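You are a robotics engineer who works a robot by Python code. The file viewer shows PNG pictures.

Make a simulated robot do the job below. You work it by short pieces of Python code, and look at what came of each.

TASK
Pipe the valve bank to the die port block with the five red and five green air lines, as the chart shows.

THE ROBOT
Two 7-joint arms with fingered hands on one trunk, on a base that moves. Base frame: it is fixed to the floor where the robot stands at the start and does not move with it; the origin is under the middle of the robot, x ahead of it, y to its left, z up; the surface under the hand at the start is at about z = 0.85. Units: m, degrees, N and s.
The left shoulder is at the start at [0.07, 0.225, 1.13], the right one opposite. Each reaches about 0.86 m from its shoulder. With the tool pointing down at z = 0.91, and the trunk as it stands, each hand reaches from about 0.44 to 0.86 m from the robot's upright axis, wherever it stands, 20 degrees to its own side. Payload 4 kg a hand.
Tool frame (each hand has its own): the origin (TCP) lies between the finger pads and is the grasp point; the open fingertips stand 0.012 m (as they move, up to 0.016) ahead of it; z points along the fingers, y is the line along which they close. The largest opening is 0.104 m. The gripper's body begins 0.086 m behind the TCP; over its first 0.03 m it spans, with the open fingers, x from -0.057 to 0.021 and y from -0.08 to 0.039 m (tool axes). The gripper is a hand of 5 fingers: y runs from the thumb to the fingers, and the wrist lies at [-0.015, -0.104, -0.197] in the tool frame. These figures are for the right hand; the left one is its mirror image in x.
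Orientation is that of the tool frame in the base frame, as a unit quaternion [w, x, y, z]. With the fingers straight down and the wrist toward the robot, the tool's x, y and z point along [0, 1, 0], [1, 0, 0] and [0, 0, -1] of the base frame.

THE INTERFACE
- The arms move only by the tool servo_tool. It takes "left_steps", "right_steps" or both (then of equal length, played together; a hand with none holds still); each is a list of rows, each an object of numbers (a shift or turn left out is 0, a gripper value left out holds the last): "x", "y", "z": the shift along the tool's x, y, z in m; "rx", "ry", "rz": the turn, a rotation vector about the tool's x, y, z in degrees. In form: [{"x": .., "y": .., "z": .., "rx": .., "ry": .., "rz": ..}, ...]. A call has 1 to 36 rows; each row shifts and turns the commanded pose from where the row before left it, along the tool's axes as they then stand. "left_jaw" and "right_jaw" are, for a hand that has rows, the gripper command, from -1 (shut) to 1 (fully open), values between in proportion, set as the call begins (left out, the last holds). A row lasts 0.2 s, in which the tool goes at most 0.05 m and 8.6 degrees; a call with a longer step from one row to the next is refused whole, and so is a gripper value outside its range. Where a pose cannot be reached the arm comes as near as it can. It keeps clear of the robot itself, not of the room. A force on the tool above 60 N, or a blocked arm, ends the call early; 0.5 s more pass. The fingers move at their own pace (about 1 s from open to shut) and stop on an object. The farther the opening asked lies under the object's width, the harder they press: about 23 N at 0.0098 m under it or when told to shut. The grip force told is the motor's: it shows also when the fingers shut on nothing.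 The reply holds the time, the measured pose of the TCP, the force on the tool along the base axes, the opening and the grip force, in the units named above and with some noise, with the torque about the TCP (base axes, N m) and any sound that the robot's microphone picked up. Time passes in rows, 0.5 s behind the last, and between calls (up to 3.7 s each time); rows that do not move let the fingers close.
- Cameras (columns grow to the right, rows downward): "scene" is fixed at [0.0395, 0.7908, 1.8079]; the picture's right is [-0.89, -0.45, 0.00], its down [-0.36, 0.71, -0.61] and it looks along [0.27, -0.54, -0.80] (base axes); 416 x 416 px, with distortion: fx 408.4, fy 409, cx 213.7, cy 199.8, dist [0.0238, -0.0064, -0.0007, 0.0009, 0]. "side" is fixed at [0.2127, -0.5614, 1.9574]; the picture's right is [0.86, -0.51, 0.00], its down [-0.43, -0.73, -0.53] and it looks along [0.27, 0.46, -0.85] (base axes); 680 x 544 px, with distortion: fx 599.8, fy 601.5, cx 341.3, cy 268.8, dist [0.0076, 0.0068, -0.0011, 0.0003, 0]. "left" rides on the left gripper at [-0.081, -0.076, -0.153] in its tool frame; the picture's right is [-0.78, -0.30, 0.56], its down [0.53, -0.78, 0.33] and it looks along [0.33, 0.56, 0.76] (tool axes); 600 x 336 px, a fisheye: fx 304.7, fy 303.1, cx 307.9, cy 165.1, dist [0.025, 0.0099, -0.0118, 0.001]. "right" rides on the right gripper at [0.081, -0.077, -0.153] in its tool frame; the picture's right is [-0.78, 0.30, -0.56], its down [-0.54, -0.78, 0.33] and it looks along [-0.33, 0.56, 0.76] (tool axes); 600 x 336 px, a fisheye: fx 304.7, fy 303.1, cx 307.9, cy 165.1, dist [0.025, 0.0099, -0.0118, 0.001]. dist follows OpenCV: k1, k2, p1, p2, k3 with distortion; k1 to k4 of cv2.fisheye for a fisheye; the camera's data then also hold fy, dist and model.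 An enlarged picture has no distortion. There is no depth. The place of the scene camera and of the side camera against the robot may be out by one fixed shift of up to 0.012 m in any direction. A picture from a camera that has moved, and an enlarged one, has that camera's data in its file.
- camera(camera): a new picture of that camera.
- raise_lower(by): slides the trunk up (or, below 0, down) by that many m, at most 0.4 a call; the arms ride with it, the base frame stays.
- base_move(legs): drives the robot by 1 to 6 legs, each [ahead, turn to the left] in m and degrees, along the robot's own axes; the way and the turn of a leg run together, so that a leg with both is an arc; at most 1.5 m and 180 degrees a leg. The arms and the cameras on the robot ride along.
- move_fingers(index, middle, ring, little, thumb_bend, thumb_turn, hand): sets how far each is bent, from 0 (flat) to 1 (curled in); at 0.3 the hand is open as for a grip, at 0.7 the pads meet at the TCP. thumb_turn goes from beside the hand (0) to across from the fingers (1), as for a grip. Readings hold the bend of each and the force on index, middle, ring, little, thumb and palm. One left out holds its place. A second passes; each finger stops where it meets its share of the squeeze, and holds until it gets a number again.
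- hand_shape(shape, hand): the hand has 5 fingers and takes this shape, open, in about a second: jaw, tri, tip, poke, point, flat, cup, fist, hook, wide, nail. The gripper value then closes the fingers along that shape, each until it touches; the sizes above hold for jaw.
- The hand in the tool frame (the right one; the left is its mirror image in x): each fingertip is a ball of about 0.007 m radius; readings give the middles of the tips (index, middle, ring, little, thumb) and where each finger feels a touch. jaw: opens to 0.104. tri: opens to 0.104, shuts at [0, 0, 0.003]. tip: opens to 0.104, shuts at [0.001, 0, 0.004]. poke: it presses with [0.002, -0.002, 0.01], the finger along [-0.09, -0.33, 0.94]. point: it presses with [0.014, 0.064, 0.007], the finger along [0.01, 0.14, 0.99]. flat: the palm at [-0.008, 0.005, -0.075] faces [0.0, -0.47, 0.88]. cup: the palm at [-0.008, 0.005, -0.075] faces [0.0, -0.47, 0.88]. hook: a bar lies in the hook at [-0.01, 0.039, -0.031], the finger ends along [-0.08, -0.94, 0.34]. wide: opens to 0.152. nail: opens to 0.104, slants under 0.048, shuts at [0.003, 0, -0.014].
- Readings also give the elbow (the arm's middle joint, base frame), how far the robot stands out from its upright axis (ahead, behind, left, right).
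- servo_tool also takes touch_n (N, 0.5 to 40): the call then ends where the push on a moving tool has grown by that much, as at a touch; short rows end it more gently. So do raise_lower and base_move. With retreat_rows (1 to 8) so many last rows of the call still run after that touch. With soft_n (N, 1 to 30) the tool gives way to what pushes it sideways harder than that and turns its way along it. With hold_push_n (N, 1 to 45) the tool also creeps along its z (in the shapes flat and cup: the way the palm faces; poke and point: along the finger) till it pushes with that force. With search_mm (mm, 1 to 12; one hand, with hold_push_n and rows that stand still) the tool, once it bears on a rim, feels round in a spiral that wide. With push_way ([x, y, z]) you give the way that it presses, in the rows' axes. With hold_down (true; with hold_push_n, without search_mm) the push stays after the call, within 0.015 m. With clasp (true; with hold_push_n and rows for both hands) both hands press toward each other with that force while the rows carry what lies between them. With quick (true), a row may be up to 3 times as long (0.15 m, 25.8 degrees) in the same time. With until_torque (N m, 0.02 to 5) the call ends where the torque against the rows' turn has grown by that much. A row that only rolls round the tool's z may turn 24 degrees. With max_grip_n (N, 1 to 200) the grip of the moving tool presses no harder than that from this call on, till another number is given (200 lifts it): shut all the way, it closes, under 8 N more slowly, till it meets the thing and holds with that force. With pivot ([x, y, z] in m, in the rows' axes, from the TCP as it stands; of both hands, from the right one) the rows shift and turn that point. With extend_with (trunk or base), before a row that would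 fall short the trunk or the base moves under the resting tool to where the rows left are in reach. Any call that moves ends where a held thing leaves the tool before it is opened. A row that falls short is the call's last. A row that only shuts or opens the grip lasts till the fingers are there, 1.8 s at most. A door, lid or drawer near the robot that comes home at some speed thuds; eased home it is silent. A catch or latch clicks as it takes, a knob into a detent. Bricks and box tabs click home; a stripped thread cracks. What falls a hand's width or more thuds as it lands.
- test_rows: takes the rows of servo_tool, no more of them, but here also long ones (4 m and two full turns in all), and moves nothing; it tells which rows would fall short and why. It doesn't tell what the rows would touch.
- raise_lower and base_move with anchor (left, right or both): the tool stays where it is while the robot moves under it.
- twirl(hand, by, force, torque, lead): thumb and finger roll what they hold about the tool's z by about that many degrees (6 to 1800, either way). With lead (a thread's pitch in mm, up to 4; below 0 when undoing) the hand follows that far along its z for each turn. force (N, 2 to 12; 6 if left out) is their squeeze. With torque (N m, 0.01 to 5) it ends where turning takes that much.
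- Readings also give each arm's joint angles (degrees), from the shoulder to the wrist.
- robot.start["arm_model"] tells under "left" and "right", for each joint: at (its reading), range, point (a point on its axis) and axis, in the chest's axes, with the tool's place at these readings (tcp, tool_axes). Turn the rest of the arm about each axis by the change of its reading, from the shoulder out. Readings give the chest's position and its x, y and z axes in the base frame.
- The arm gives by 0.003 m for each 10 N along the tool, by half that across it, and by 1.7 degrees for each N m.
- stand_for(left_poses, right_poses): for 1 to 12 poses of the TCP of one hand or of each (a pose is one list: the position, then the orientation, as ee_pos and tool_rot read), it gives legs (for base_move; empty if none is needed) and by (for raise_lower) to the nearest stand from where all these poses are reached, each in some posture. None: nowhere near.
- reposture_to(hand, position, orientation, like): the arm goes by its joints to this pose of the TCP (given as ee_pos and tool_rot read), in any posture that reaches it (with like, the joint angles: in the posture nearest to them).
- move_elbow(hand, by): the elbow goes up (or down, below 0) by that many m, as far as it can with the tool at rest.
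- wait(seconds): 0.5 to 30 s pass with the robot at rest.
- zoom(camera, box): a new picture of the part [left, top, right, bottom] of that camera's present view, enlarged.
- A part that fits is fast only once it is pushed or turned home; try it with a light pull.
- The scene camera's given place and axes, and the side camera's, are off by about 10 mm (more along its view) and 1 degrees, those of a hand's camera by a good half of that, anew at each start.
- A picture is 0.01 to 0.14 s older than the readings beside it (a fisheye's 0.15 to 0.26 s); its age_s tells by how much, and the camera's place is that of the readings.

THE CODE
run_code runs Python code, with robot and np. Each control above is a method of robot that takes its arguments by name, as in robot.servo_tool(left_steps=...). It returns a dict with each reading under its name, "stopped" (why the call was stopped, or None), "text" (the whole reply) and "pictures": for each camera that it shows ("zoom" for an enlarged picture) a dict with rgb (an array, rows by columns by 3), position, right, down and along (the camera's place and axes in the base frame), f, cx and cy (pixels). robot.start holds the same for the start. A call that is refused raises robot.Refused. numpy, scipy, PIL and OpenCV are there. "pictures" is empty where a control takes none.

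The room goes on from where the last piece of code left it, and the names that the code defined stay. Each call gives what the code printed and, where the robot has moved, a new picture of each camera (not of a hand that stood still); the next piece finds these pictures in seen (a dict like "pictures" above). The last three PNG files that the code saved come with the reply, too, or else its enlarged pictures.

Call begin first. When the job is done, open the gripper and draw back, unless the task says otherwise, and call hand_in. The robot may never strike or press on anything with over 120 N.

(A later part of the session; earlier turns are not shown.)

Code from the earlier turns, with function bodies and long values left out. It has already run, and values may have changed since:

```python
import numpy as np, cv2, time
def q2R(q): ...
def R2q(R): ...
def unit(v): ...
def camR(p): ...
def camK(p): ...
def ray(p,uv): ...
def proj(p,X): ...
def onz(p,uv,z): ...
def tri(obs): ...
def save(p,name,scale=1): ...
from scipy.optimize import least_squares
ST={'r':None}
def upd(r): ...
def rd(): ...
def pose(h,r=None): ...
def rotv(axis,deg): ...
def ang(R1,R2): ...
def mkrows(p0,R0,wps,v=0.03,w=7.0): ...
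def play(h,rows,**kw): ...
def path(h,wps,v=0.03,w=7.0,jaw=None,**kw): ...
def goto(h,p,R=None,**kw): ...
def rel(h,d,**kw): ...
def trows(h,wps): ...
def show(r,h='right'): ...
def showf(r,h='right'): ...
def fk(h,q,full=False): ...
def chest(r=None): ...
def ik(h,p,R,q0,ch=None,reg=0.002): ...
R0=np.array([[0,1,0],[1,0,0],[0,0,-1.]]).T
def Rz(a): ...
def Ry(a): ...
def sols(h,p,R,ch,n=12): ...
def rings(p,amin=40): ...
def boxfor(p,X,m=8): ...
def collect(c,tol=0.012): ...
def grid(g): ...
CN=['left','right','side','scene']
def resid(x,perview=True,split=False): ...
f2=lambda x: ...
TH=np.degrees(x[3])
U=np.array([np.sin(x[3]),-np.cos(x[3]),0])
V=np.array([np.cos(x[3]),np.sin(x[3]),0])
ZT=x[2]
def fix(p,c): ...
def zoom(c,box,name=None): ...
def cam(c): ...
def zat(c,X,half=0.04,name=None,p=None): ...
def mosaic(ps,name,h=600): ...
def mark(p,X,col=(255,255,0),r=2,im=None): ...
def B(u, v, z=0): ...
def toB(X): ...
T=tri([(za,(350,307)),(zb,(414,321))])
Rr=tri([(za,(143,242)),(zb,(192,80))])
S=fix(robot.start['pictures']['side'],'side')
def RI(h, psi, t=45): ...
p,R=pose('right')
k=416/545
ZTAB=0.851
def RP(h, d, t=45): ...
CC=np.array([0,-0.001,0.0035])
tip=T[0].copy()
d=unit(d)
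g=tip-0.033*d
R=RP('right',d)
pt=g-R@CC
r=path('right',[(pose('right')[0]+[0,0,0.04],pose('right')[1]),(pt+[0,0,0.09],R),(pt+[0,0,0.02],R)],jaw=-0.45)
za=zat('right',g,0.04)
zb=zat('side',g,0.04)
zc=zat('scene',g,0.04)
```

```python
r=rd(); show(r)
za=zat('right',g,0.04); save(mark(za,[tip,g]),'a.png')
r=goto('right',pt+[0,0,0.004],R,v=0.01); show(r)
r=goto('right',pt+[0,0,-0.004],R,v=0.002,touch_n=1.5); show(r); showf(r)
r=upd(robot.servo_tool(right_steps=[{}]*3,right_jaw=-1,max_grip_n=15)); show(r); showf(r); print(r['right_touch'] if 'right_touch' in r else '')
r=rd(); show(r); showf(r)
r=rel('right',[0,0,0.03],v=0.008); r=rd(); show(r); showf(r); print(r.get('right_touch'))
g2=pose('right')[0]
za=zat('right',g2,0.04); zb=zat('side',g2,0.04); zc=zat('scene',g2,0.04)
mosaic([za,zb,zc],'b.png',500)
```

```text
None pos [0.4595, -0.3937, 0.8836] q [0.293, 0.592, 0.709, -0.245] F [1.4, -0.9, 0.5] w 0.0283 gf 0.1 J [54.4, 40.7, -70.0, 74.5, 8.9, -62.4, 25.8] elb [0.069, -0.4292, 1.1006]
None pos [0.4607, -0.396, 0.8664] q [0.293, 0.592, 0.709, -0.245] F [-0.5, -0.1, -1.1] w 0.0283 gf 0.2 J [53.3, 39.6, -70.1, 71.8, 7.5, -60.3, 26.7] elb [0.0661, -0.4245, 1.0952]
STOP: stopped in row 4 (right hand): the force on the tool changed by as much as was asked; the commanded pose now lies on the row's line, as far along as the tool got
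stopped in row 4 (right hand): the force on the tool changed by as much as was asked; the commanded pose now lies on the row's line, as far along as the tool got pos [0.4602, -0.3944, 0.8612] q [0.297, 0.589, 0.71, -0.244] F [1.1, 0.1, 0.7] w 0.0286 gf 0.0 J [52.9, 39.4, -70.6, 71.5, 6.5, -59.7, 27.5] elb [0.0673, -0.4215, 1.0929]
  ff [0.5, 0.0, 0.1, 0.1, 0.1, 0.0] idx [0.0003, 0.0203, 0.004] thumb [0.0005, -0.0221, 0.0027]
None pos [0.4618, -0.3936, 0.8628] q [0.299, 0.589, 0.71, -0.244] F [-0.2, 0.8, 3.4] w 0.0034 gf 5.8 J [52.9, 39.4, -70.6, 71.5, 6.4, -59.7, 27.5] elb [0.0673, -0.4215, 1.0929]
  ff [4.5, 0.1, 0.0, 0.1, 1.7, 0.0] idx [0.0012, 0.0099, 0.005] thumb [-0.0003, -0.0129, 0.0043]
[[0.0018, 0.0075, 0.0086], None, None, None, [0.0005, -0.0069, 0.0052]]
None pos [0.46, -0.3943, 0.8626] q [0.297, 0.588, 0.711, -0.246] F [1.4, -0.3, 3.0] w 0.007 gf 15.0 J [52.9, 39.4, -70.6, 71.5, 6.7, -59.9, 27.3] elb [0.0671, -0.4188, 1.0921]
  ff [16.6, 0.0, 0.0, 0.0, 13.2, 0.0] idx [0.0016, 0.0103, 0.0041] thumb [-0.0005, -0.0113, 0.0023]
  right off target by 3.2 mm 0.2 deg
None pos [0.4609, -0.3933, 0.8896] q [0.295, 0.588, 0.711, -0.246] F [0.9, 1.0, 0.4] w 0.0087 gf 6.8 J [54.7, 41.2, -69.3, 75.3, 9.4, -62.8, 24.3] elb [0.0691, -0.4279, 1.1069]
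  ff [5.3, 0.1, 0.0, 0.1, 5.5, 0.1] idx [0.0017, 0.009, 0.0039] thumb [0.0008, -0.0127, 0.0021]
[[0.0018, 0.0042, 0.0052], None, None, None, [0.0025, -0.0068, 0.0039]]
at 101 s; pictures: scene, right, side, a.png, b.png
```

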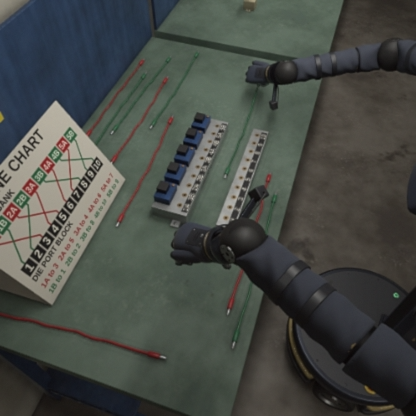

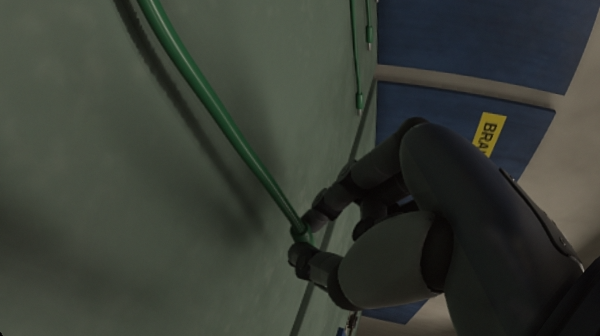

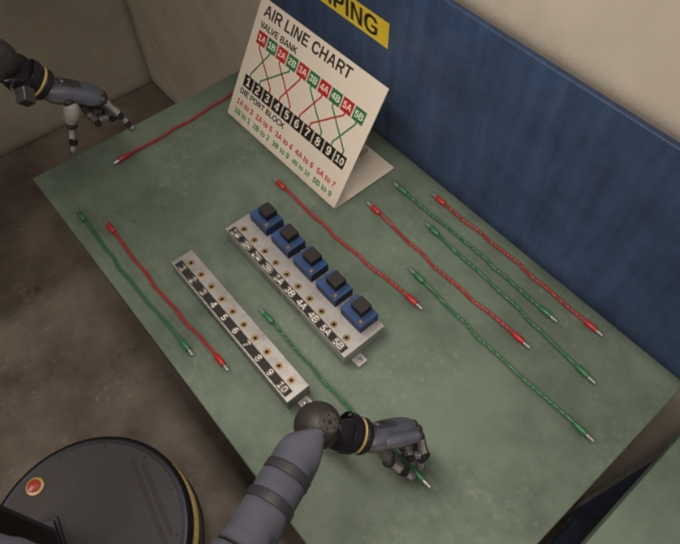

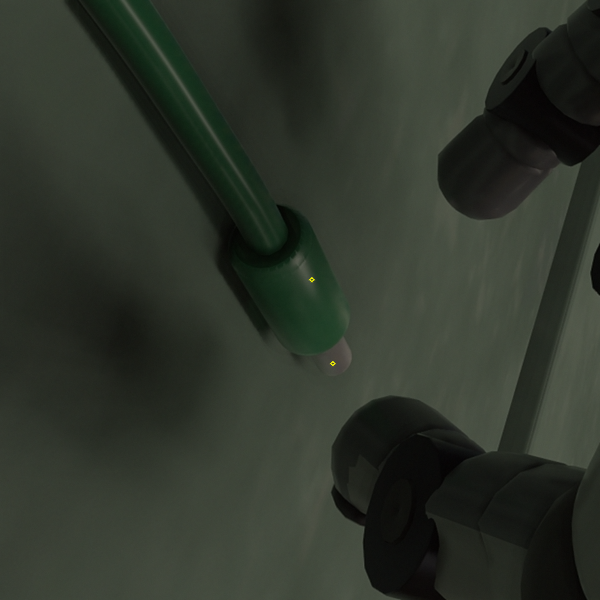

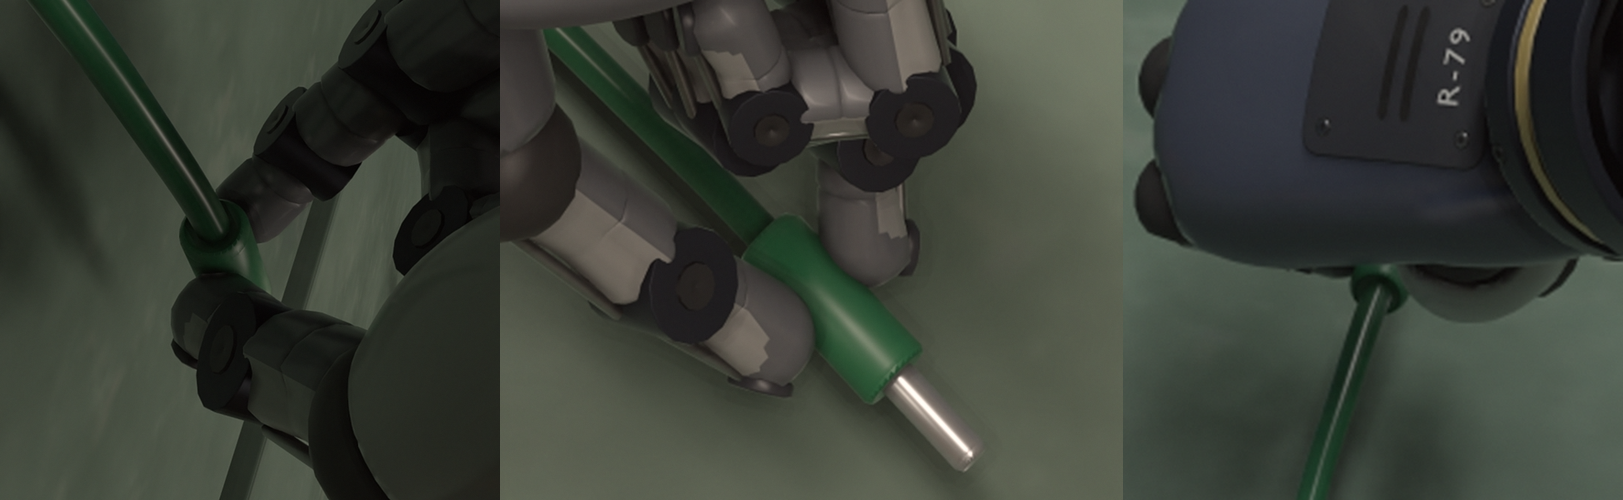

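```python
r=upd(robot.servo_tool(right_steps=[{}]*6,right_jaw=-1,max_grip_n=25)); show(r); showf(r); print(r.get('right_touch'))
r=rd(); show(r); showf(r)
r=rd(); show(r); showf(r); print(r['text'])
g2=pose('right')[0]
za=zat('right',g2,0.04); zb=zat('side',g2,0.04)
mosaic([za,zb],'b.png',500)
```

```text
None pos [0.4608, -0.3933, 0.8896] q [0.295, 0.588, 0.711, -0.246] F [-0.1, 0.4, 0.1] w 0.0062 gf 10.2 J [54.7, 41.2, -69.3, 75.3, 9.4, -62.9, 24.3] elb [0.0691, -0.4279, 1.1069]
  ff [8.3, 0.0, 0.0, 0.0, 8.5, 0.0] idx [0.0017, 0.009, 0.0039] thumb [0.0015, -0.0121, 0.0032]
[[0.002, 0.0039, 0.0057], None, None, None, [0.002, -0.0067, 0.0041]]
None pos [0.4608, -0.3933, 0.8896] q [0.295, 0.588, 0.711, -0.246] F [0.1, 0.7, 0.0] w 0.0062 gf 10.0 J [54.7, 41.2, -69.3, 75.3, 9.4, -62.9, 24.3] elb [0.0691, -0.4279, 1.1069]
  ff [8.3, 0.0, 0.0, 0.0, 8.5, 0.1] idx [0.0017, 0.009, 0.0039] thumb [0.0015, -0.0121, 0.0032]
None pos [0.4608, -0.3933, 0.8896] q [0.295, 0.588, 0.711, -0.246] F [-0.5, -0.4, -0.6] w 0.0062 gf 10.3 J [54.7, 41.2, -69.3, 75.3, 9.4, -62.9, 24.3] elb [0.0691, -0.4279, 1.1069]
  ff [8.3, 0.1, 0.0, 0.0, 8.4, 0.1] idx [0.0017, 0.009, 0.0039] thumb [0.0015, -0.0121, 0.0032]
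time_s: 103.1
left_ee_pos: [0.2488, 0.4218, 1.0804]
left_tool_rot: [0.063, 0.704, 0.705, -0.062]
left_ft_force: [-0.1, -0.2, -0.2]
left_mean force: [-0.05, 0.09, 0.0]
left_torque: [0.0, -0.01, 0.02]
left_grip_width: 0.0982
left_finger_force: 0.0
left_shape: tip
left_bend: [0.31, 0.93, 0.95, 0.96, 0.3, 0.97]
left_finger forces: [0.1, 0.0, 0.0, 0.1, 0.0, 0.0]
left_fingertips: [[0.0001, 0.0577, 0.0013], [0.0085, -0.0049, -0.0471], [0.0249, -0.0069, -0.0549], [0.0357, -0.008, -0.062], [0.0004, -0.0596, 0.0023]]
left_joint angles: [49.8, 95.9, -48.3, 113.9, 88.9, -52.0, 25.0]
left_elbow: [-0.1553, 0.5507, 1.2724]
right_ee_pos: [0.4608, -0.3933, 0.8896]
right_tool_rot: [0.295, 0.588, 0.711, -0.246]
right_ft_force: [-0.5, -0.4, -0.6]
right_mean force: [0.3, 0.26, -0.07]
right_torque: [-0.03, -0.01, 0.02]
right_grip_width: 0.0062
right_finger_force: 10.3
right_shape: tip
right_bend: [0.68, 1.0, 1.0, 1.0, 0.67, 1.0]
right_finger forces: [8.3, 0.1, 0.0, 0.0, 8.4, 0.1]
right_fingertips: [[0.0017, 0.009, 0.0039], [-0.0095, -0.0019, -0.0591], [-0.0248, -0.0037, -0.0657], [-0.0373, -0.0054, -0.0712], [0.0015, -0.0121, 0.0032]]
right_touch: [[0.0026, 0.004, 0.0048], -, -, -, [0.0025, -0.0066, 0.0054]]
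right_joint angles: [54.7, 41.2, -69.3, 75.3, 9.4, -62.9, 24.3]
right_elbow: [0.0691, -0.4279, 1.1069]
trunk travel left (down, up): [-0.744, 0.196]
robot x, y, heading: [-0.2181, 0.0008, 0.0]
stands out: [0.715, 0.27, 0.619, 0.504]
chest position: [-0.2205, 0.0013, 1.2481]
chest axes: [[1.0, -0.0028, -0.0002], [0.0028, 1.0, -0.0001], [0.0002, 0.0001, 1.0]]
at 103 s; pictures: scene, side, b.png
```

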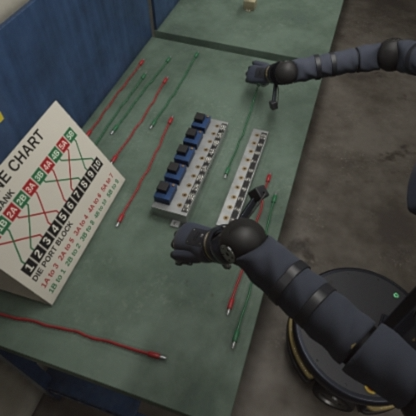

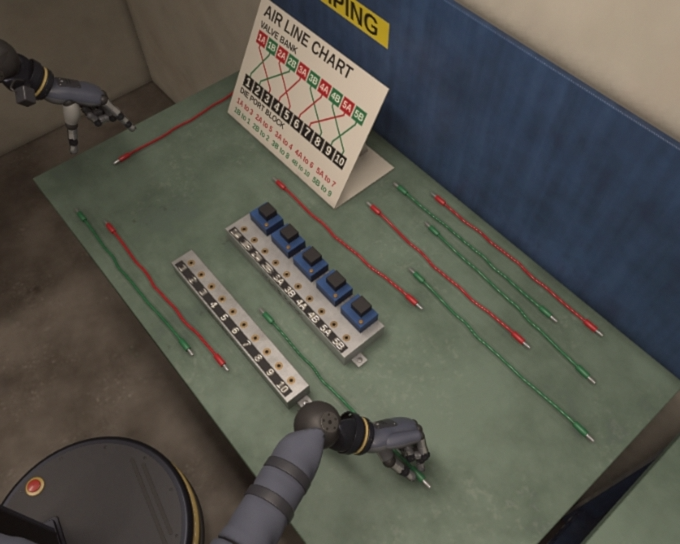

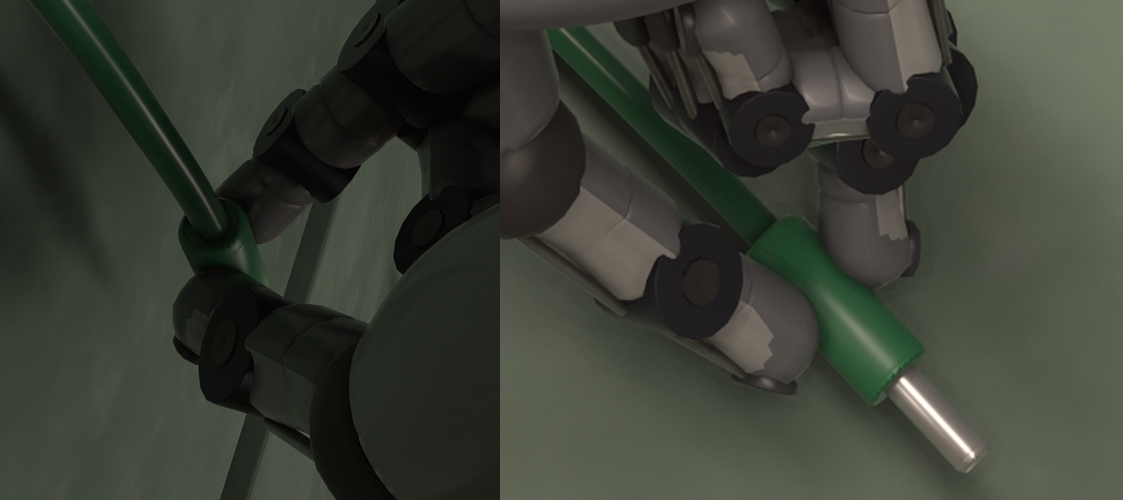

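```python
r=path('right',[(B(0.60,0.06,0.95),RP('right',U)),(B(0.55,0.06,0.95),RI('right',0))],v=0.02,w=5); r=rd(); show(r); showf(r)
g2=pose('right')[0]
za=zat('right',g2,0.04); zb=zat('side',g2-[0,0,0.015],0.04); zc=zat('scene',g2-[0,0,0.015],0.04); zd=zat('left',g2-[0,0,0.015],0.04) if 0 else None
mosaic([za,zb,zc],'b.png',500)
mosaic([zat('side',B(0.38,0.06,0.93),0.22),zat('scene',B(0.38,0.06,0.93),0.22)],'a.png',545)
```

```text
STOP: stopped in row 19 (right hand): the held thing left the tool; the commanded pose is now the measured one
  right off target by 14.9 mm 26.5 deg
None pos [0.4479, -0.3526, 0.9512] q [-0.122, 0.639, 0.753, 0.103] F [0.3, 0.8, -0.1] w 0.0 gf 22.5 J [53.6, 46.4, -43.2, 62.8, 80.5, -58.4, -3.3] elb [0.0479, -0.4575, 1.1234]
  ff [0.0, 0.1, 0.0, 0.0, 0.0, 0.0] idx [0.0026, 0.0017, 0.0043] thumb [-0.0009, -0.006, 0.0032]
at 108 s; pictures: scene, right, side, b.png, a.png
```

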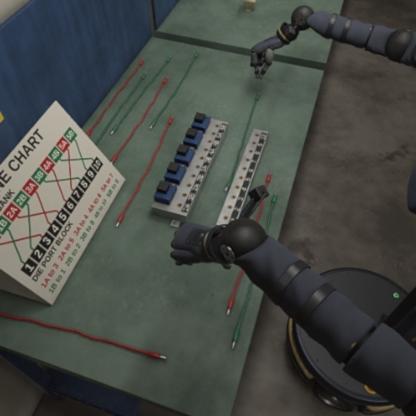

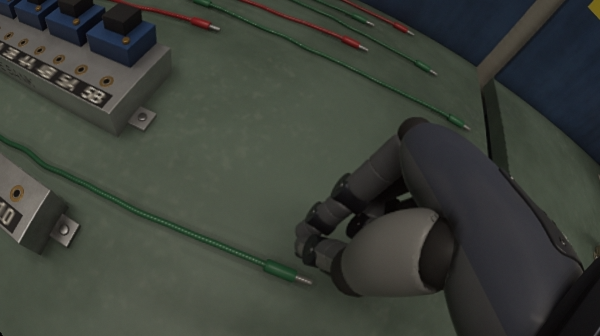

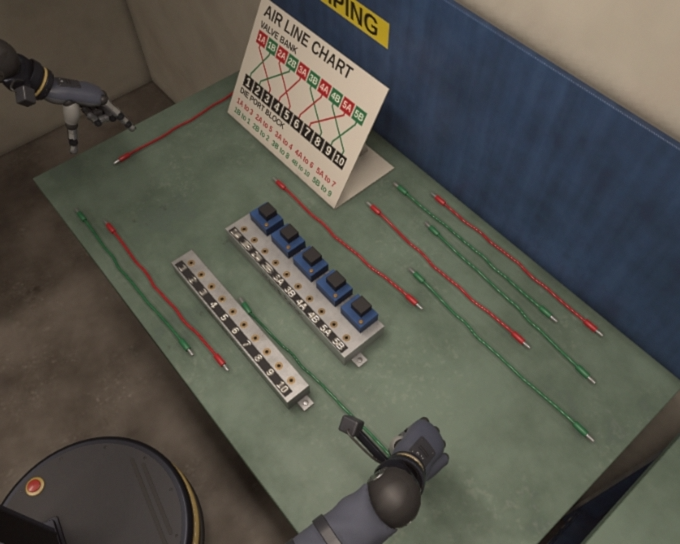

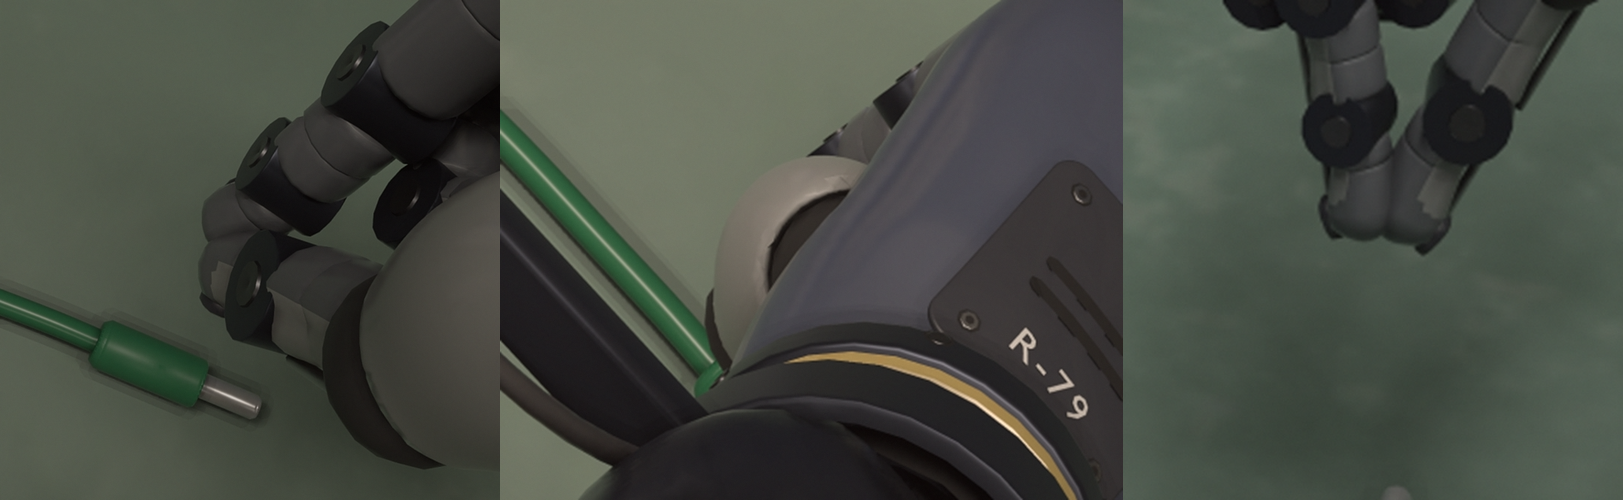

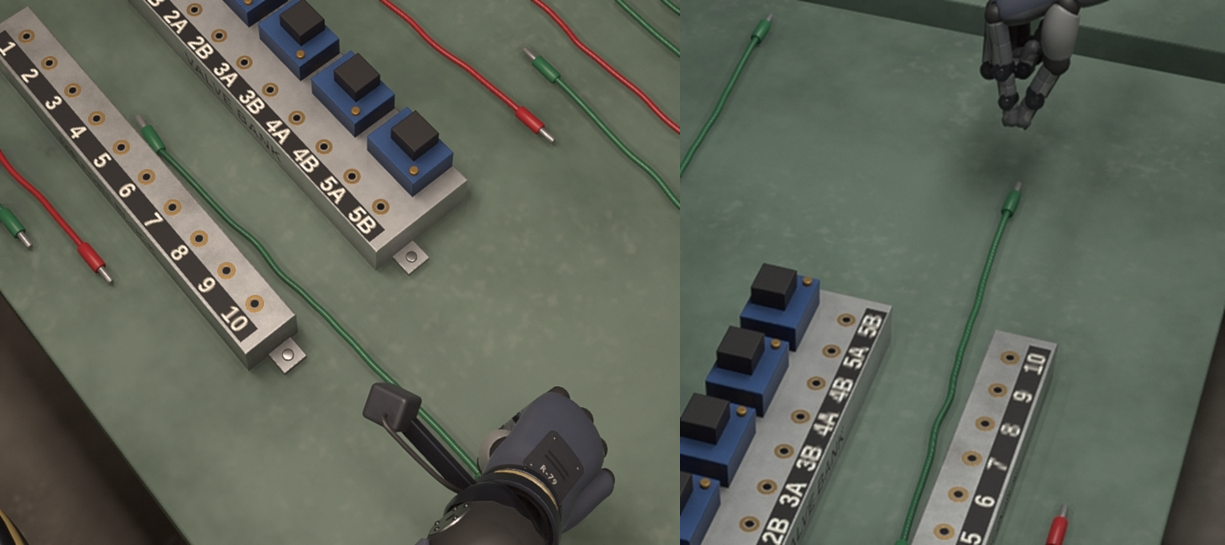

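```python
lib5=r'''
from scipy.ndimage import map_coordinates
LP,LS,RS,RPIN=0.016,0.028,0.006,0.003
def cscore(rgb,col):
    im=cv2.GaussianBlur(rgb,(0,0),1.0).astype(np.float32)+4; R,G,B=im[...,0],im[...,1],im[...,2]
    if col=='r': return np.clip((np.log(R/G)-0.35)/0.5,0,1)*np.clip((np.log(B/G)+0.45)/0.15,0,1)
    return np.clip((np.log(G/R)-0.3)/0.4,0,1)
def rectify(p,c,half,z,res=0.00025,img=None):
    n=int(2*half/res); a=(np.arange(n)-n/2+0.5)*res
    uu,vv=np.meshgrid(a,-a); X=np.array([c[0],c[1],0])+uu[...,None]*U+vv[...,None]*V+np.array([0,0,z])
    uv=proj(p,X.reshape(-1,3)).reshape(n,n,2).astype(np.float32)
    return cv2.remap(p['rgb'] if img is None else img,uv[...,0],uv[...,1],cv2.INTER_LINEAR),X
def perp(d):
    a=unit(np.cross(d,[0.3,0.2,1.] if abs(d[2])<0.8 else [1,0,0.])); return a,np.cross(d,a)
def contour(p,tip,d):
    # silhouette samples: 3D point, 3D outward direction, part (0 pin,1 sleeve)
    o=np.array(p['position']); w=unit(tip-0.02*d-o); s=unit(np.cross(w,d)); t=np.cross(d,s); t=t*np.sign(t@w)
    P=[];N=[];K=[]
    for sg in (-1,1):
        for a in np.linspace(0.002,LP-0.003,8): P.append(tip-a*d+sg*RPIN*s);N.append(sg*s);K.append(0)
        for a in np.linspace(LP+0.002,LP+LS-0.002,14): P.append(tip-a*d+sg*RS*s);N.append(sg*s);K.append(1)
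    f=np.sign(w@d)  # >0: seen from behind
    for ph in np.radians([-50,-25,0,25,50]):
        e=-f*t*np.cos(ph)+s*np.sin(ph); P.append(tip-0.0003*d+0.0024*e);N.append(unit(d+0.3*e));K.append(0)
    for ph in np.radians([-65,-50,50,65]):
        e=-f*t*np.cos(ph)+s*np.sin(ph); P.append(tip-(LP+0.0003)*d+0.0055*e);N.append(unit(d+0.3*e));K.append(1)
        e=f*t*np.cos(ph)+s*np.sin(ph); P.append(tip-(LP+LS-0.0005)*d+0.0053*e);N.append(unit(-d+0.3*e));K.append(1)
    return np.array(P),np.array(N),np.array(K)
def fitplug(ps,tip,d,col,flat=None,rng=(0.004,0.0025,0.0015,0.001,0.0008),sig=(0.005,0.3),sl=None):
    tip0=np.array(tip,float); d0=unit(d); a,b=perp(d0)
    def un(x): return tip0+x[:3],unit(d0+x[3]*a+x[4]*b)
    ims=[(cv2.GaussianBlur(np.log(p['rgb'].astype(np.float32)+12),(0,0),1.2),cscore(p['rgb'],col)) for p in ps]
    x=np.zeros(5)
    for rg in rng:
        t,dd=un(x); M=[]
        for p,(L,C) in zip(ps,ims):
            P,N,K=contour(p,t,dd); uv=proj(p,P); n=proj(p,P+N*0.001)-uv; n/=np.linalg.norm(n,axis=1)[:,None]
            sc=p['f']/((t-p['position'])@camR(p)[:,2]); k=int(rg*sc)+3; o=np.arange(-k,k+1.)
            S=uv[:,None,:]+o[None,:,None]*n[:,None,:]; co=[S[...,1],S[...,0]]
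            c=map_coordinates(C,co,order=1,mode='nearest'); gs=-np.gradient(c,axis=1)
            gl=np.sqrt(sum(np.gradient(map_coordinates(L[...,j],co,order=1,mode='nearest'),axis=1)**2 for j in range(3)))
            G=np.where(K[:,None]==1,gs,gl)*np.exp(-0.5*(o/k)**2*1.5); j=G.argmax(1); gm=G.max(1)
            ok=np.where(K==1,gm>0.07,gm>0.035)&(j>0)&(j<2*k)&(uv>2).all(1)&(uv[:,0]<C.shape[1]-2)&(uv[:,1]<C.shape[0]-2)
            if sl is not None:
                ax=(t-P)@dd; ok&=(ax<LP+sl)
            M.append((p,uv+o[j][:,None]*n,n,ok,sc))
        def f(x):
            t,dd=un(x); r=[]
            for p,e,n,ok,sc in M:
                r.append((((proj(p,contour(p,t,dd)[0])-e)*n).sum(1)/sc/0.00025)[ok])
            r=np.concatenate(r); r=np.sign(r)*np.sqrt(np.log1p(r**2))
            pr=list(x[:3]/sig[0])+list(x[3:]/sig[1])
            if flat is not None: pr+=[(t[2]-0.03*dd[2]-flat)/0.0002,dd[2]/0.01]
            return np.r_[r,pr]
        s=least_squares(f,x,x_scale=[.001,.001,.001,.03,.03],max_nfev=25); x=s.x
    t,dd=un(x); inl=[]
    for p,e,n,ok,sc in M:
        r=((proj(p,contour(p,t,dd)[0])-e)*n).sum(1)/sc; inl.append(int((ok&(abs(r)<0.0004)).sum()))
    return t,dd,inl
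def drawplug(p,t,d): return mark(p,np.r_[contour(p,t,d)[0],[t]],r=1)
def findflat(p,c,col,half=0.05,z=0.857):
    C,X=rectify(p,c,half,z,img=cscore(p['rgb'],col)); m=(C>0.4).astype(np.uint8)
    m=cv2.morphologyEx(m,cv2.MORPH_CLOSE,cv2.getStructuringElement(cv2.MORPH_ELLIPSE,(15,15)))
    o=cv2.morphologyEx(m,cv2.MORPH_OPEN,cv2.getStructuringElement(cv2.MORPH_ELLIPSE,(41,41)))
    n,lab,st,ce=cv2.connectedComponentsWithStats(o); best=None
    for i in range(1,n):
        if st[i,4]<2500: continue
        Q=X[lab==i]; cc=Q.mean(0); d=np.linalg.svd(Q-cc,full_matrices=False)[2][0]
        H=X[(m>0)&(lab!=i)]-cc; al=H@d; la=np.linalg.norm(H-al[:,None]*d,axis=1); w=(la<0.008)&(abs(al)>0.018)&(abs(al)<0.03)
        if (al[w]>0).sum()>(al[w]<0).sum(): d=-d
        e=np.linalg.norm((cc-c)[:2])
        if best is None or e<best[0]: best=(e,cc+d*(LP+LS/2),d)
    return None if best is None else best[1:]
'''
open('lib5.py','w').write(lib5); exec(lib5)
r=goto('right',B(0.58,-0.03,1.0),RI('right',0,0),jaw=-0.4); rd()
c=B(0.55,0.03,0.857); za=zat('right',c,0.05)
t,d=findflat(za,c,'g'); print(toB(t),d)
t,d,inl=fitplug([za],t,d,'g',flat=0.857); print(toB(t),d,inl)
za=zat('right',t-0.02*d,0.035); zb=zat('scene',t-0.02*d,0.035)
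t2,d2,inl=fitplug([za,zb],t,d,'g'); print(toB(t2),d2,inl)
mosaic([drawplug(za,t2,d2),drawplug(zb,t2,d2)],'a.png')
```

```text
Traceback (most recent call last):
  File "code20", line 79, in <module>
    t,d=findflat(za,c,'g'); print(toB(t),d)
    ^^^
TypeError: cannot unpack non-iterable NoneType object
at 110 s; pictures: scene, right, side, 258_zoom.png
```

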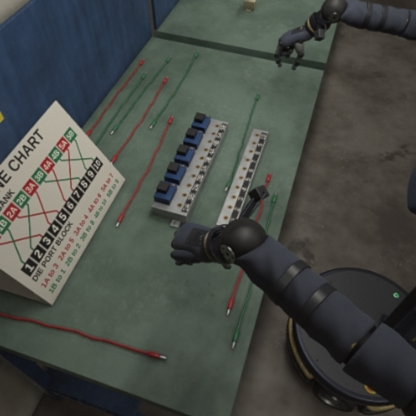

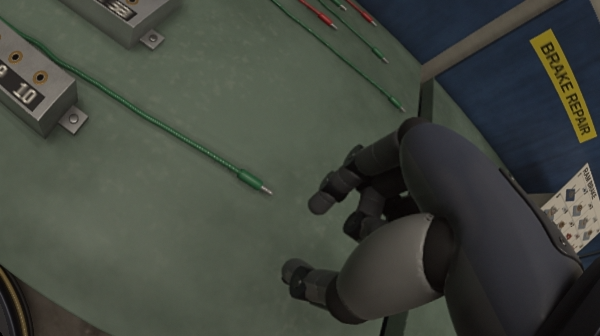

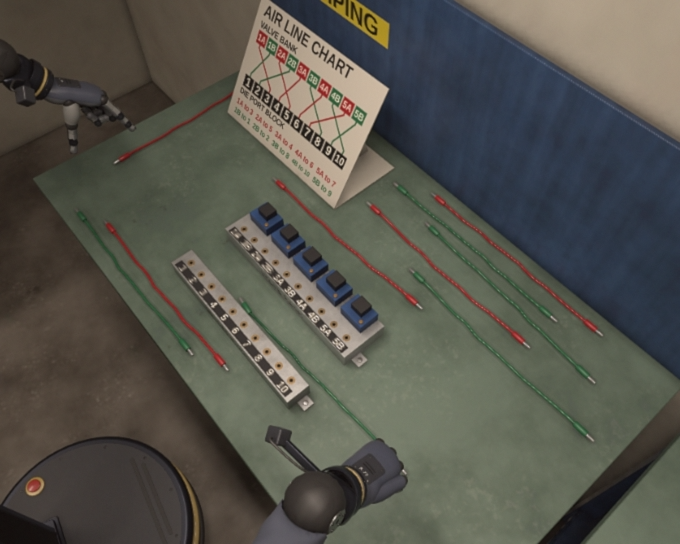

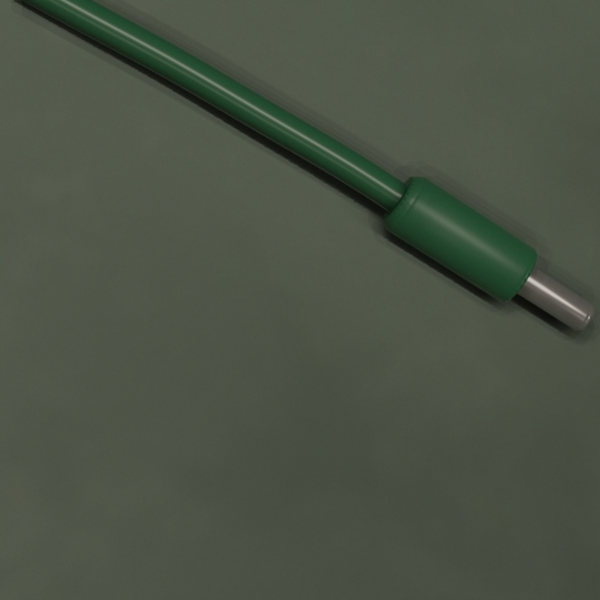

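```python
im=za['rgb']
print([im[y,x].tolist() for x,y in [(470,212),(462,225),(458,235),(452,247),(445,258),(440,268),(300,400),(400,150),(435,280),(560,305)]])
rc,X=rectify(za,c,0.06,0.857); C,_=rectify(za,c,0.06,0.857,img=cscore(za['rgb'],'g'))
zs=zat('side',B(0.6,0.43,0.857),0.1); zt=zat('scene',B(0.6,0.43,0.857),0.1)
g3=lambda a:np.repeat((a*255).astype(np.uint8)[...,None],3,2)
mosaic([rc,g3(C),g3(cscore(zs['rgb'],'g')),g3(cscore(zs['rgb'],'r')),g3(cscore(zt['rgb'],'g'))],'a.png',350)
```

```text
[[34, 72, 46], [57, 88, 62], [72, 96, 74], [38, 73, 47], [27, 55, 33], [19, 22, 17], [72, 80, 67], [82, 89, 77], [80, 89, 74], [96, 91, 85]]
at 110 s; pictures: a.png
```

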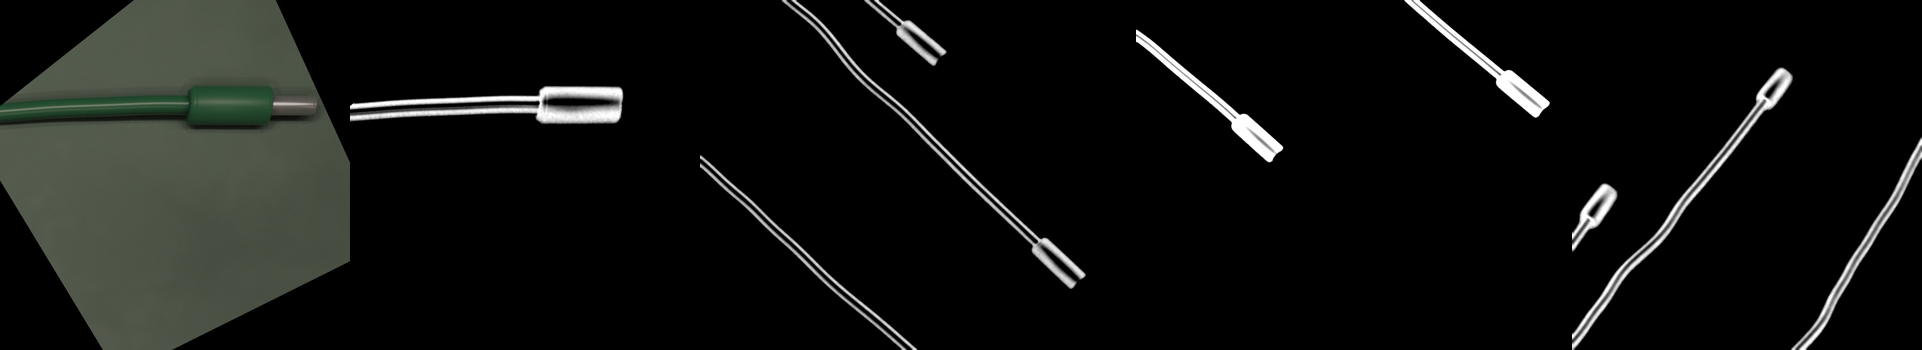

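```python
for cn in CN:
    p=cam(cn); X=B(0.5,0.12,0.851) if cn!='left' else B(-0.15,0.1,0.851); u,v=proj(p,X).astype(int); pa=p['rgb'][v-3:v+4,u-3:u+4].reshape(-1,3).mean(0); print(cn,pa,np.log((pa[1]+4)/(pa[0]+4)))
lib5=lib5.replace("def cscore(rgb,col):","GB=dict(left=0.14,right=0.10,side=0.05,scene=0.2)\ndef cscore(p,col):\n    rgb=p['rgb']").replace("(np.log(G/R)-0.3)/0.4","(np.log(G/R)-GB[p['cam']]-0.08)/0.3").replace("cscore(p['rgb'],col)","cscore(p,col)").replace("(15,15)","(23,23)").replace("C>0.4","C>0.3")
open('lib5.py','w').write(lib5); exec(lib5)
c=B(0.57,0.05,0.857); za=zat('right',c,0.05)
t,d=findflat(za,c,'g'); print(toB(t),d)
t,d,inl=fitplug([za],t,d,'g',flat=0.857); print(toB(t),d,inl)
za=zat('right',t-0.02*d,0.035); zb=zat('scene',t-0.02*d,0.035)
t2,d2,inl=fitplug([za,zb],t,d,'g'); print(toB(t2),d2,inl)
mosaic([drawplug(za,t2,d2),drawplug(zb,t2,d2)],'a.png')
```

```text
left [74.9184 86.8776 76.3265] 0.14109901371440522
right [77.8367 86.3673 72.7347] 0.0991567735279128
side [118.8163 125.0408 106.2857] 0.049438800868622595
scene [ 98.7347 113.      99.7959] 0.13002405721312152
[0.5978 0.0541 0.857 ] [ 0.1742 -0.9847  0.    ]
[0.5983 0.0538 0.8569] [ 0.1638 -0.9865 -0.0023] [57]
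[0.5984 0.0539 0.8565] [ 0.1687 -0.9856 -0.012 ] [52, 36]
at 110 s; pictures: a.png
```

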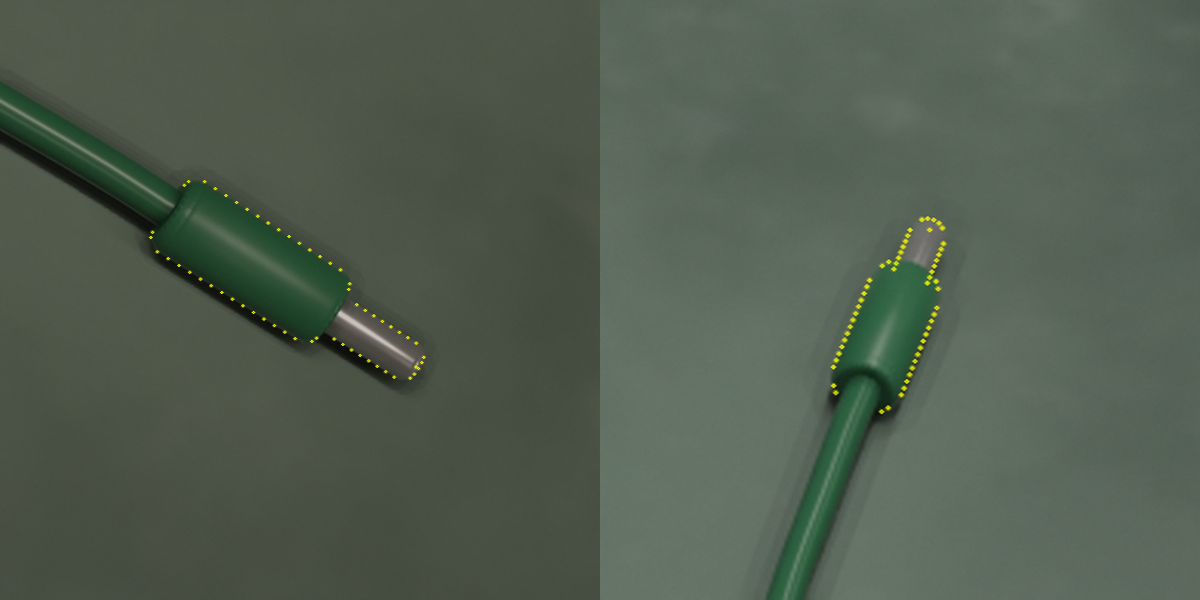

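```python
GB['scene']=0.13
def touchinfo(r,h,g=None):
    T=r.get(h+'_touch') or [None]*5; F=r[h+'_fingertips']; ff=r[h+'_finger forces']; s=''
    for i,nm in enumerate(['idx','mid','ring','lit','thb']):
        if T[i] is not None: s+=' %s f=%.1f c=%s n=%s;'%(nm,ff[i],np.round(np.array(F[i])*1000,1),np.round((np.array(T[i])-F[i])*1000,1))
    print('  w',r[h+'_grip_width'],'gf',r[h+'_finger_force'],s)
g=t2-0.033*d2; g[2]=0.859; R=RP('right',d2); pt=g-R@CC
r=path('right',[(pt+[0,0,0.09],R),(pt+[0,0,0.02],R)],jaw=-0.55); rd()
r=goto('right',pt+[0,0,0.003],R,v=0.01); show(r)
dn=(R.T@[0,0,-1.]).tolist()
r=upd(robot.servo_tool(right_steps=[{}]*5,hold_push_n=6,push_way=dn)); show(r); touchinfo(r,'right')
r=upd(robot.servo_tool(right_steps=[{}]*8,right_jaw=-1,max_grip_n=200,hold_push_n=6,push_way=dn)); show(r); touchinfo(r,'right')
r=rel('right',[0,0,0.02],v=0.004); r=rd(); show(r); touchinfo(r,'right')
r=rd(); touchinfo(r,'right')
p,R=pose('right'); t=t2+[0,0,0.02]
za=zat('right',t-0.025*d2,0.035); zb=zat('side',t-0.025*d2,0.035)
t,d,inl=fitplug([za,zb],t,d2,'g'); print(R.T@(t-0.033*d-p),R.T@d,inl)
mosaic([drawplug(za,t,d),drawplug(zb,t,d)],'a.png',500)
```

```text
None pos [0.4432, -0.3504, 0.8652] q [0.293, 0.595, 0.707, -0.246] F [-0.9, -0.5, -0.3] w 0.0248 gf 0.0 J [49.9, 36.8, -67.4, 77.3, 3.3, -67.9, 28.3] elb [0.0653, -0.4068, 1.078]
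None pos [0.4437, -0.3507, 0.8603] q [0.294, 0.597, 0.705, -0.245] F [-0.3, 1.9, 6.3] w 0.0225 gf 0.1 J [49.6, 36.3, -67.5, 76.3, 2.6, -67.2, 28.8] elb [0.0654, -0.4053, 1.0752]
  w 0.0225 gf 0.1  idx f=1.8 c=[-0.8 19.2  4.6] n=[4.2 1.4 7.3]; thb f=5.5 c=[ -1.4 -18.8   2.8] n=[ 2.8 -5.1  9.3];
None pos [0.444, -0.3496, 0.8626] q [0.296, 0.595, 0.705, -0.248] F [1.9, 1.2, 5.0] w 0.0005 gf 23.3 J [49.7, 36.3, -67.4, 76.5, 2.6, -67.5, 28.4] elb [0.0654, -0.4038, 1.0764]
  w 0.0005 gf 23.3  idx f=21.8 c=[0.8 9.7 5. ] n=[ 0.  -2.5  0.2]; thb f=21.5 c=[-4.4 -6.3  1.1] n=[2.8 3.  1.8];
STOP: stopped in row 5 (right hand): the held thing left the tool; the commanded pose is now the measured one
  right off target by 13.1 mm 0.4 deg
None pos [0.4436, -0.3521, 0.8699] q [0.293, 0.594, 0.707, -0.248] F [-0.5, -0.3, 0.0] w 0.0005 gf 6.0 J [50.0, 37.0, -66.9, 78.0, 3.5, -68.5, 27.5] elb [0.0645, -0.4092, 1.0828]
  w 0.0005 gf 6.0 
  w 0.0 gf 4.9 
[-0.0072  0.0027  0.001 ] [-0.6507 -0.1717  0.7396] [11, 13]
at 120 s; pictures: scene, right, side, a.png
```

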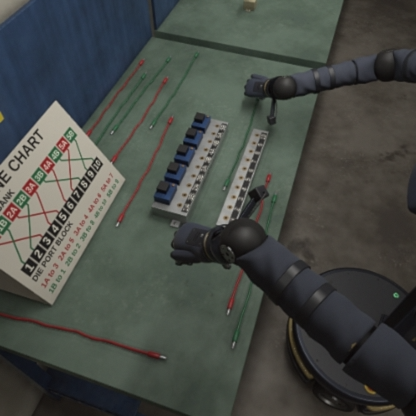

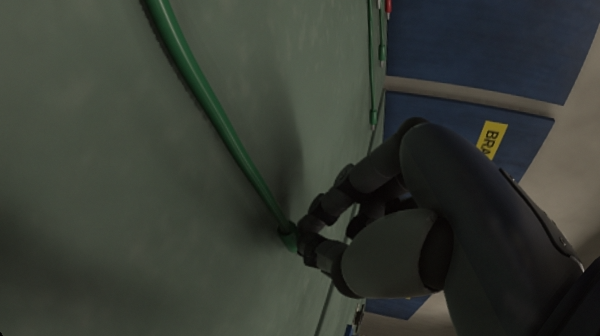

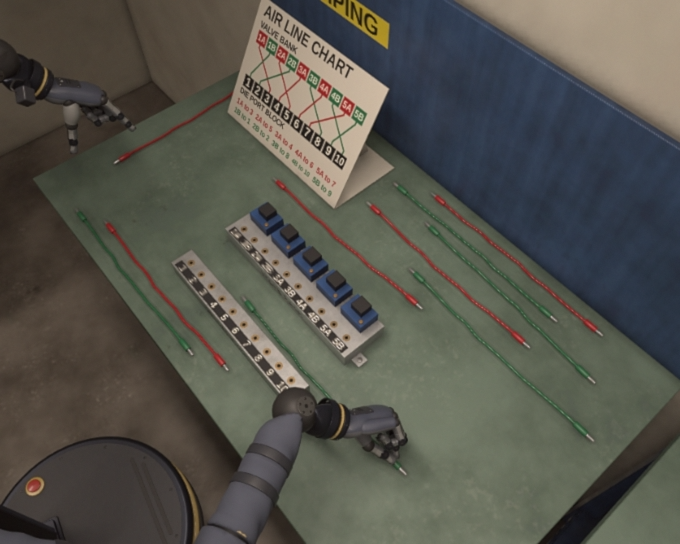

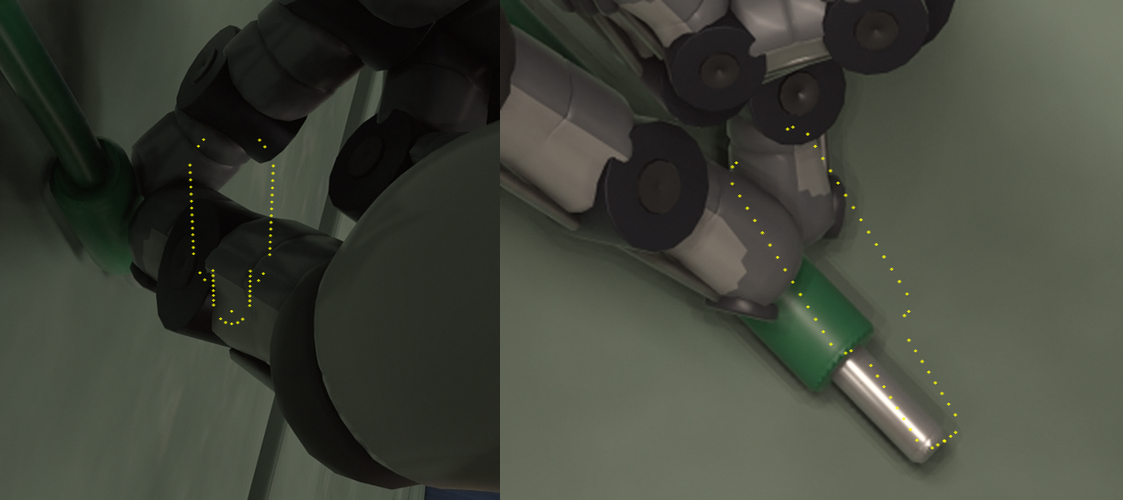

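```python
r=upd(robot.servo_tool(right_steps=[{}]*3,right_jaw=-0.5))
r=rel('right',[0,0,0.05]); r=goto('right',B(0.58,-0.03,1.0),RI('right',0,0)); r=upd(robot.hand_shape(shape='nail',hand='right'))
r=upd(robot.servo_tool(right_steps=[{}]*5,right_jaw=-0.5)); r=rd(); showf(r); print(r['right_grip_width'])
def locate(h,c,col,half=0.05):
    za=zat(h,c,half); f=findflat(za,c,col,half)
    if f is None: save(za,'loc.png'); raise Exception('no plug')
    za=zat(h,f[0]-0.022*f[1],0.035); t,d,inl=fitplug([za],f[0],f[1],col,flat=0.8568)
    d[2]=0; return t,unit(d),inl,drawplug(za,t,d)
t,d,inl,im=locate('right',B(0.57,0.05,0.857),'g'); print(toB(t),d,inl)
def nailc(h):
    F=np.array(ST['r'][h+'_fingertips']); return (F[0]+F[4])/2
g=t-0.030*d; R=RP('right',d,0); c=nailc('right'); g[2]=ZTAB+0.0085+0.004; pt=g-R@c; print(c,pt)
r=path('right',[(pt+[0,0,0.06],R),(pt+[0,0,0.02],R)]); rd(); r=goto('right',pt,R,v=0.008); show(r); touchinfo(r,'right')
r=upd(robot.servo_tool(right_steps=[{}]*5,hold_push_n=3)); show(r); touchinfo(r,'right')
r=upd(robot.servo_tool(right_steps=[{}]*9,right_jaw=-1,max_grip_n=5,hold_push_n=3)); show(r); touchinfo(r,'right')
r=rel('right',[0,0,0.03],v=0.008); r=rd(); show(r); touchinfo(r,'right')
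p,R=pose('right'); 
za=zat('right',g+[0,0,0.025],0.035); zb=zat('scene',g+[0,0,0.025],0.035)
mosaic([za,zb],'a.png',500)
```

```text
ff [0.0, 0.0, 0.0, 0.0, 0.0, 0.1] idx [0.0018, 0.0199, -0.0145] thumb [0.0031, -0.0206, -0.0156]
0.0269
[0.5992 0.0525 0.8567] [ 0.2147 -0.9767  0.    ] [54]
[ 0.0024 -0.0003 -0.0151] [ 0.4423 -0.3603  0.8484]
None pos [0.4426, -0.3613, 0.848] q [0.001, 0.625, 0.78, 0.001] F [0.3, 0.3, -0.6] w 0.0269 gf 0.1 J [46.3, 43.4, -48.3, 64.8, 60.4, -47.2, -1.6] elb [0.0391, -0.4423, 1.0868]
  w 0.0269 gf 0.1 
None pos [0.4425, -0.3588, 0.8433] q [0.002, 0.625, 0.78, 0.002] F [-0.1, -0.5, 1.9] w 0.0273 gf 0.1 J [45.9, 43.0, -48.3, 64.0, 60.4, -46.4, -2.1] elb [0.0385, -0.4409, 1.0833]
  w 0.0273 gf 0.1  idx f=1.8 c=[  1.8  19.9 -14.5] n=[ 4.1 -3.7  7.6]; thb f=0.2 c=[  3.1 -20.6 -15.6] n=[-0.6 -0.6  8.7];
None pos [0.4426, -0.3585, 0.8433] q [0.0, 0.626, 0.78, -0.001] F [1.0, 0.6, 2.6] w 0.0081 gf 4.5 J [46.2, 42.8, -48.4, 63.8, 60.3, -46.8, -2.1] elb [0.0401, -0.4386, 1.0847]
  w 0.0081 gf 4.5  idx f=6.8 c=[  3.8   9.6 -14. ] n=[ 0.7 -1.3  3.2]; thb f=4.1 c=[  2.5 -13.2 -15.8] n=[0.3 5.9 1.1];
None pos [0.4424, -0.3599, 0.872] q [-0.001, 0.626, 0.78, -0.001] F [1.0, 0.1, -1.1] w 0.0078 gf 5.1 J [47.6, 44.7, -47.8, 67.6, 60.0, -50.4, 0.0] elb [0.0387, -0.4492, 1.0947]
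  w 0.0078 gf 5.1  idx f=3.7 c=[  3.8   9.6 -14. ] n=[-0.6 -4.8  1. ]; thb f=4.0 c=[  3.  -13.2 -14.6] n=[ 0.6  6.4 -0.8];
at 137 s; pictures: scene, right, side, a.png
```

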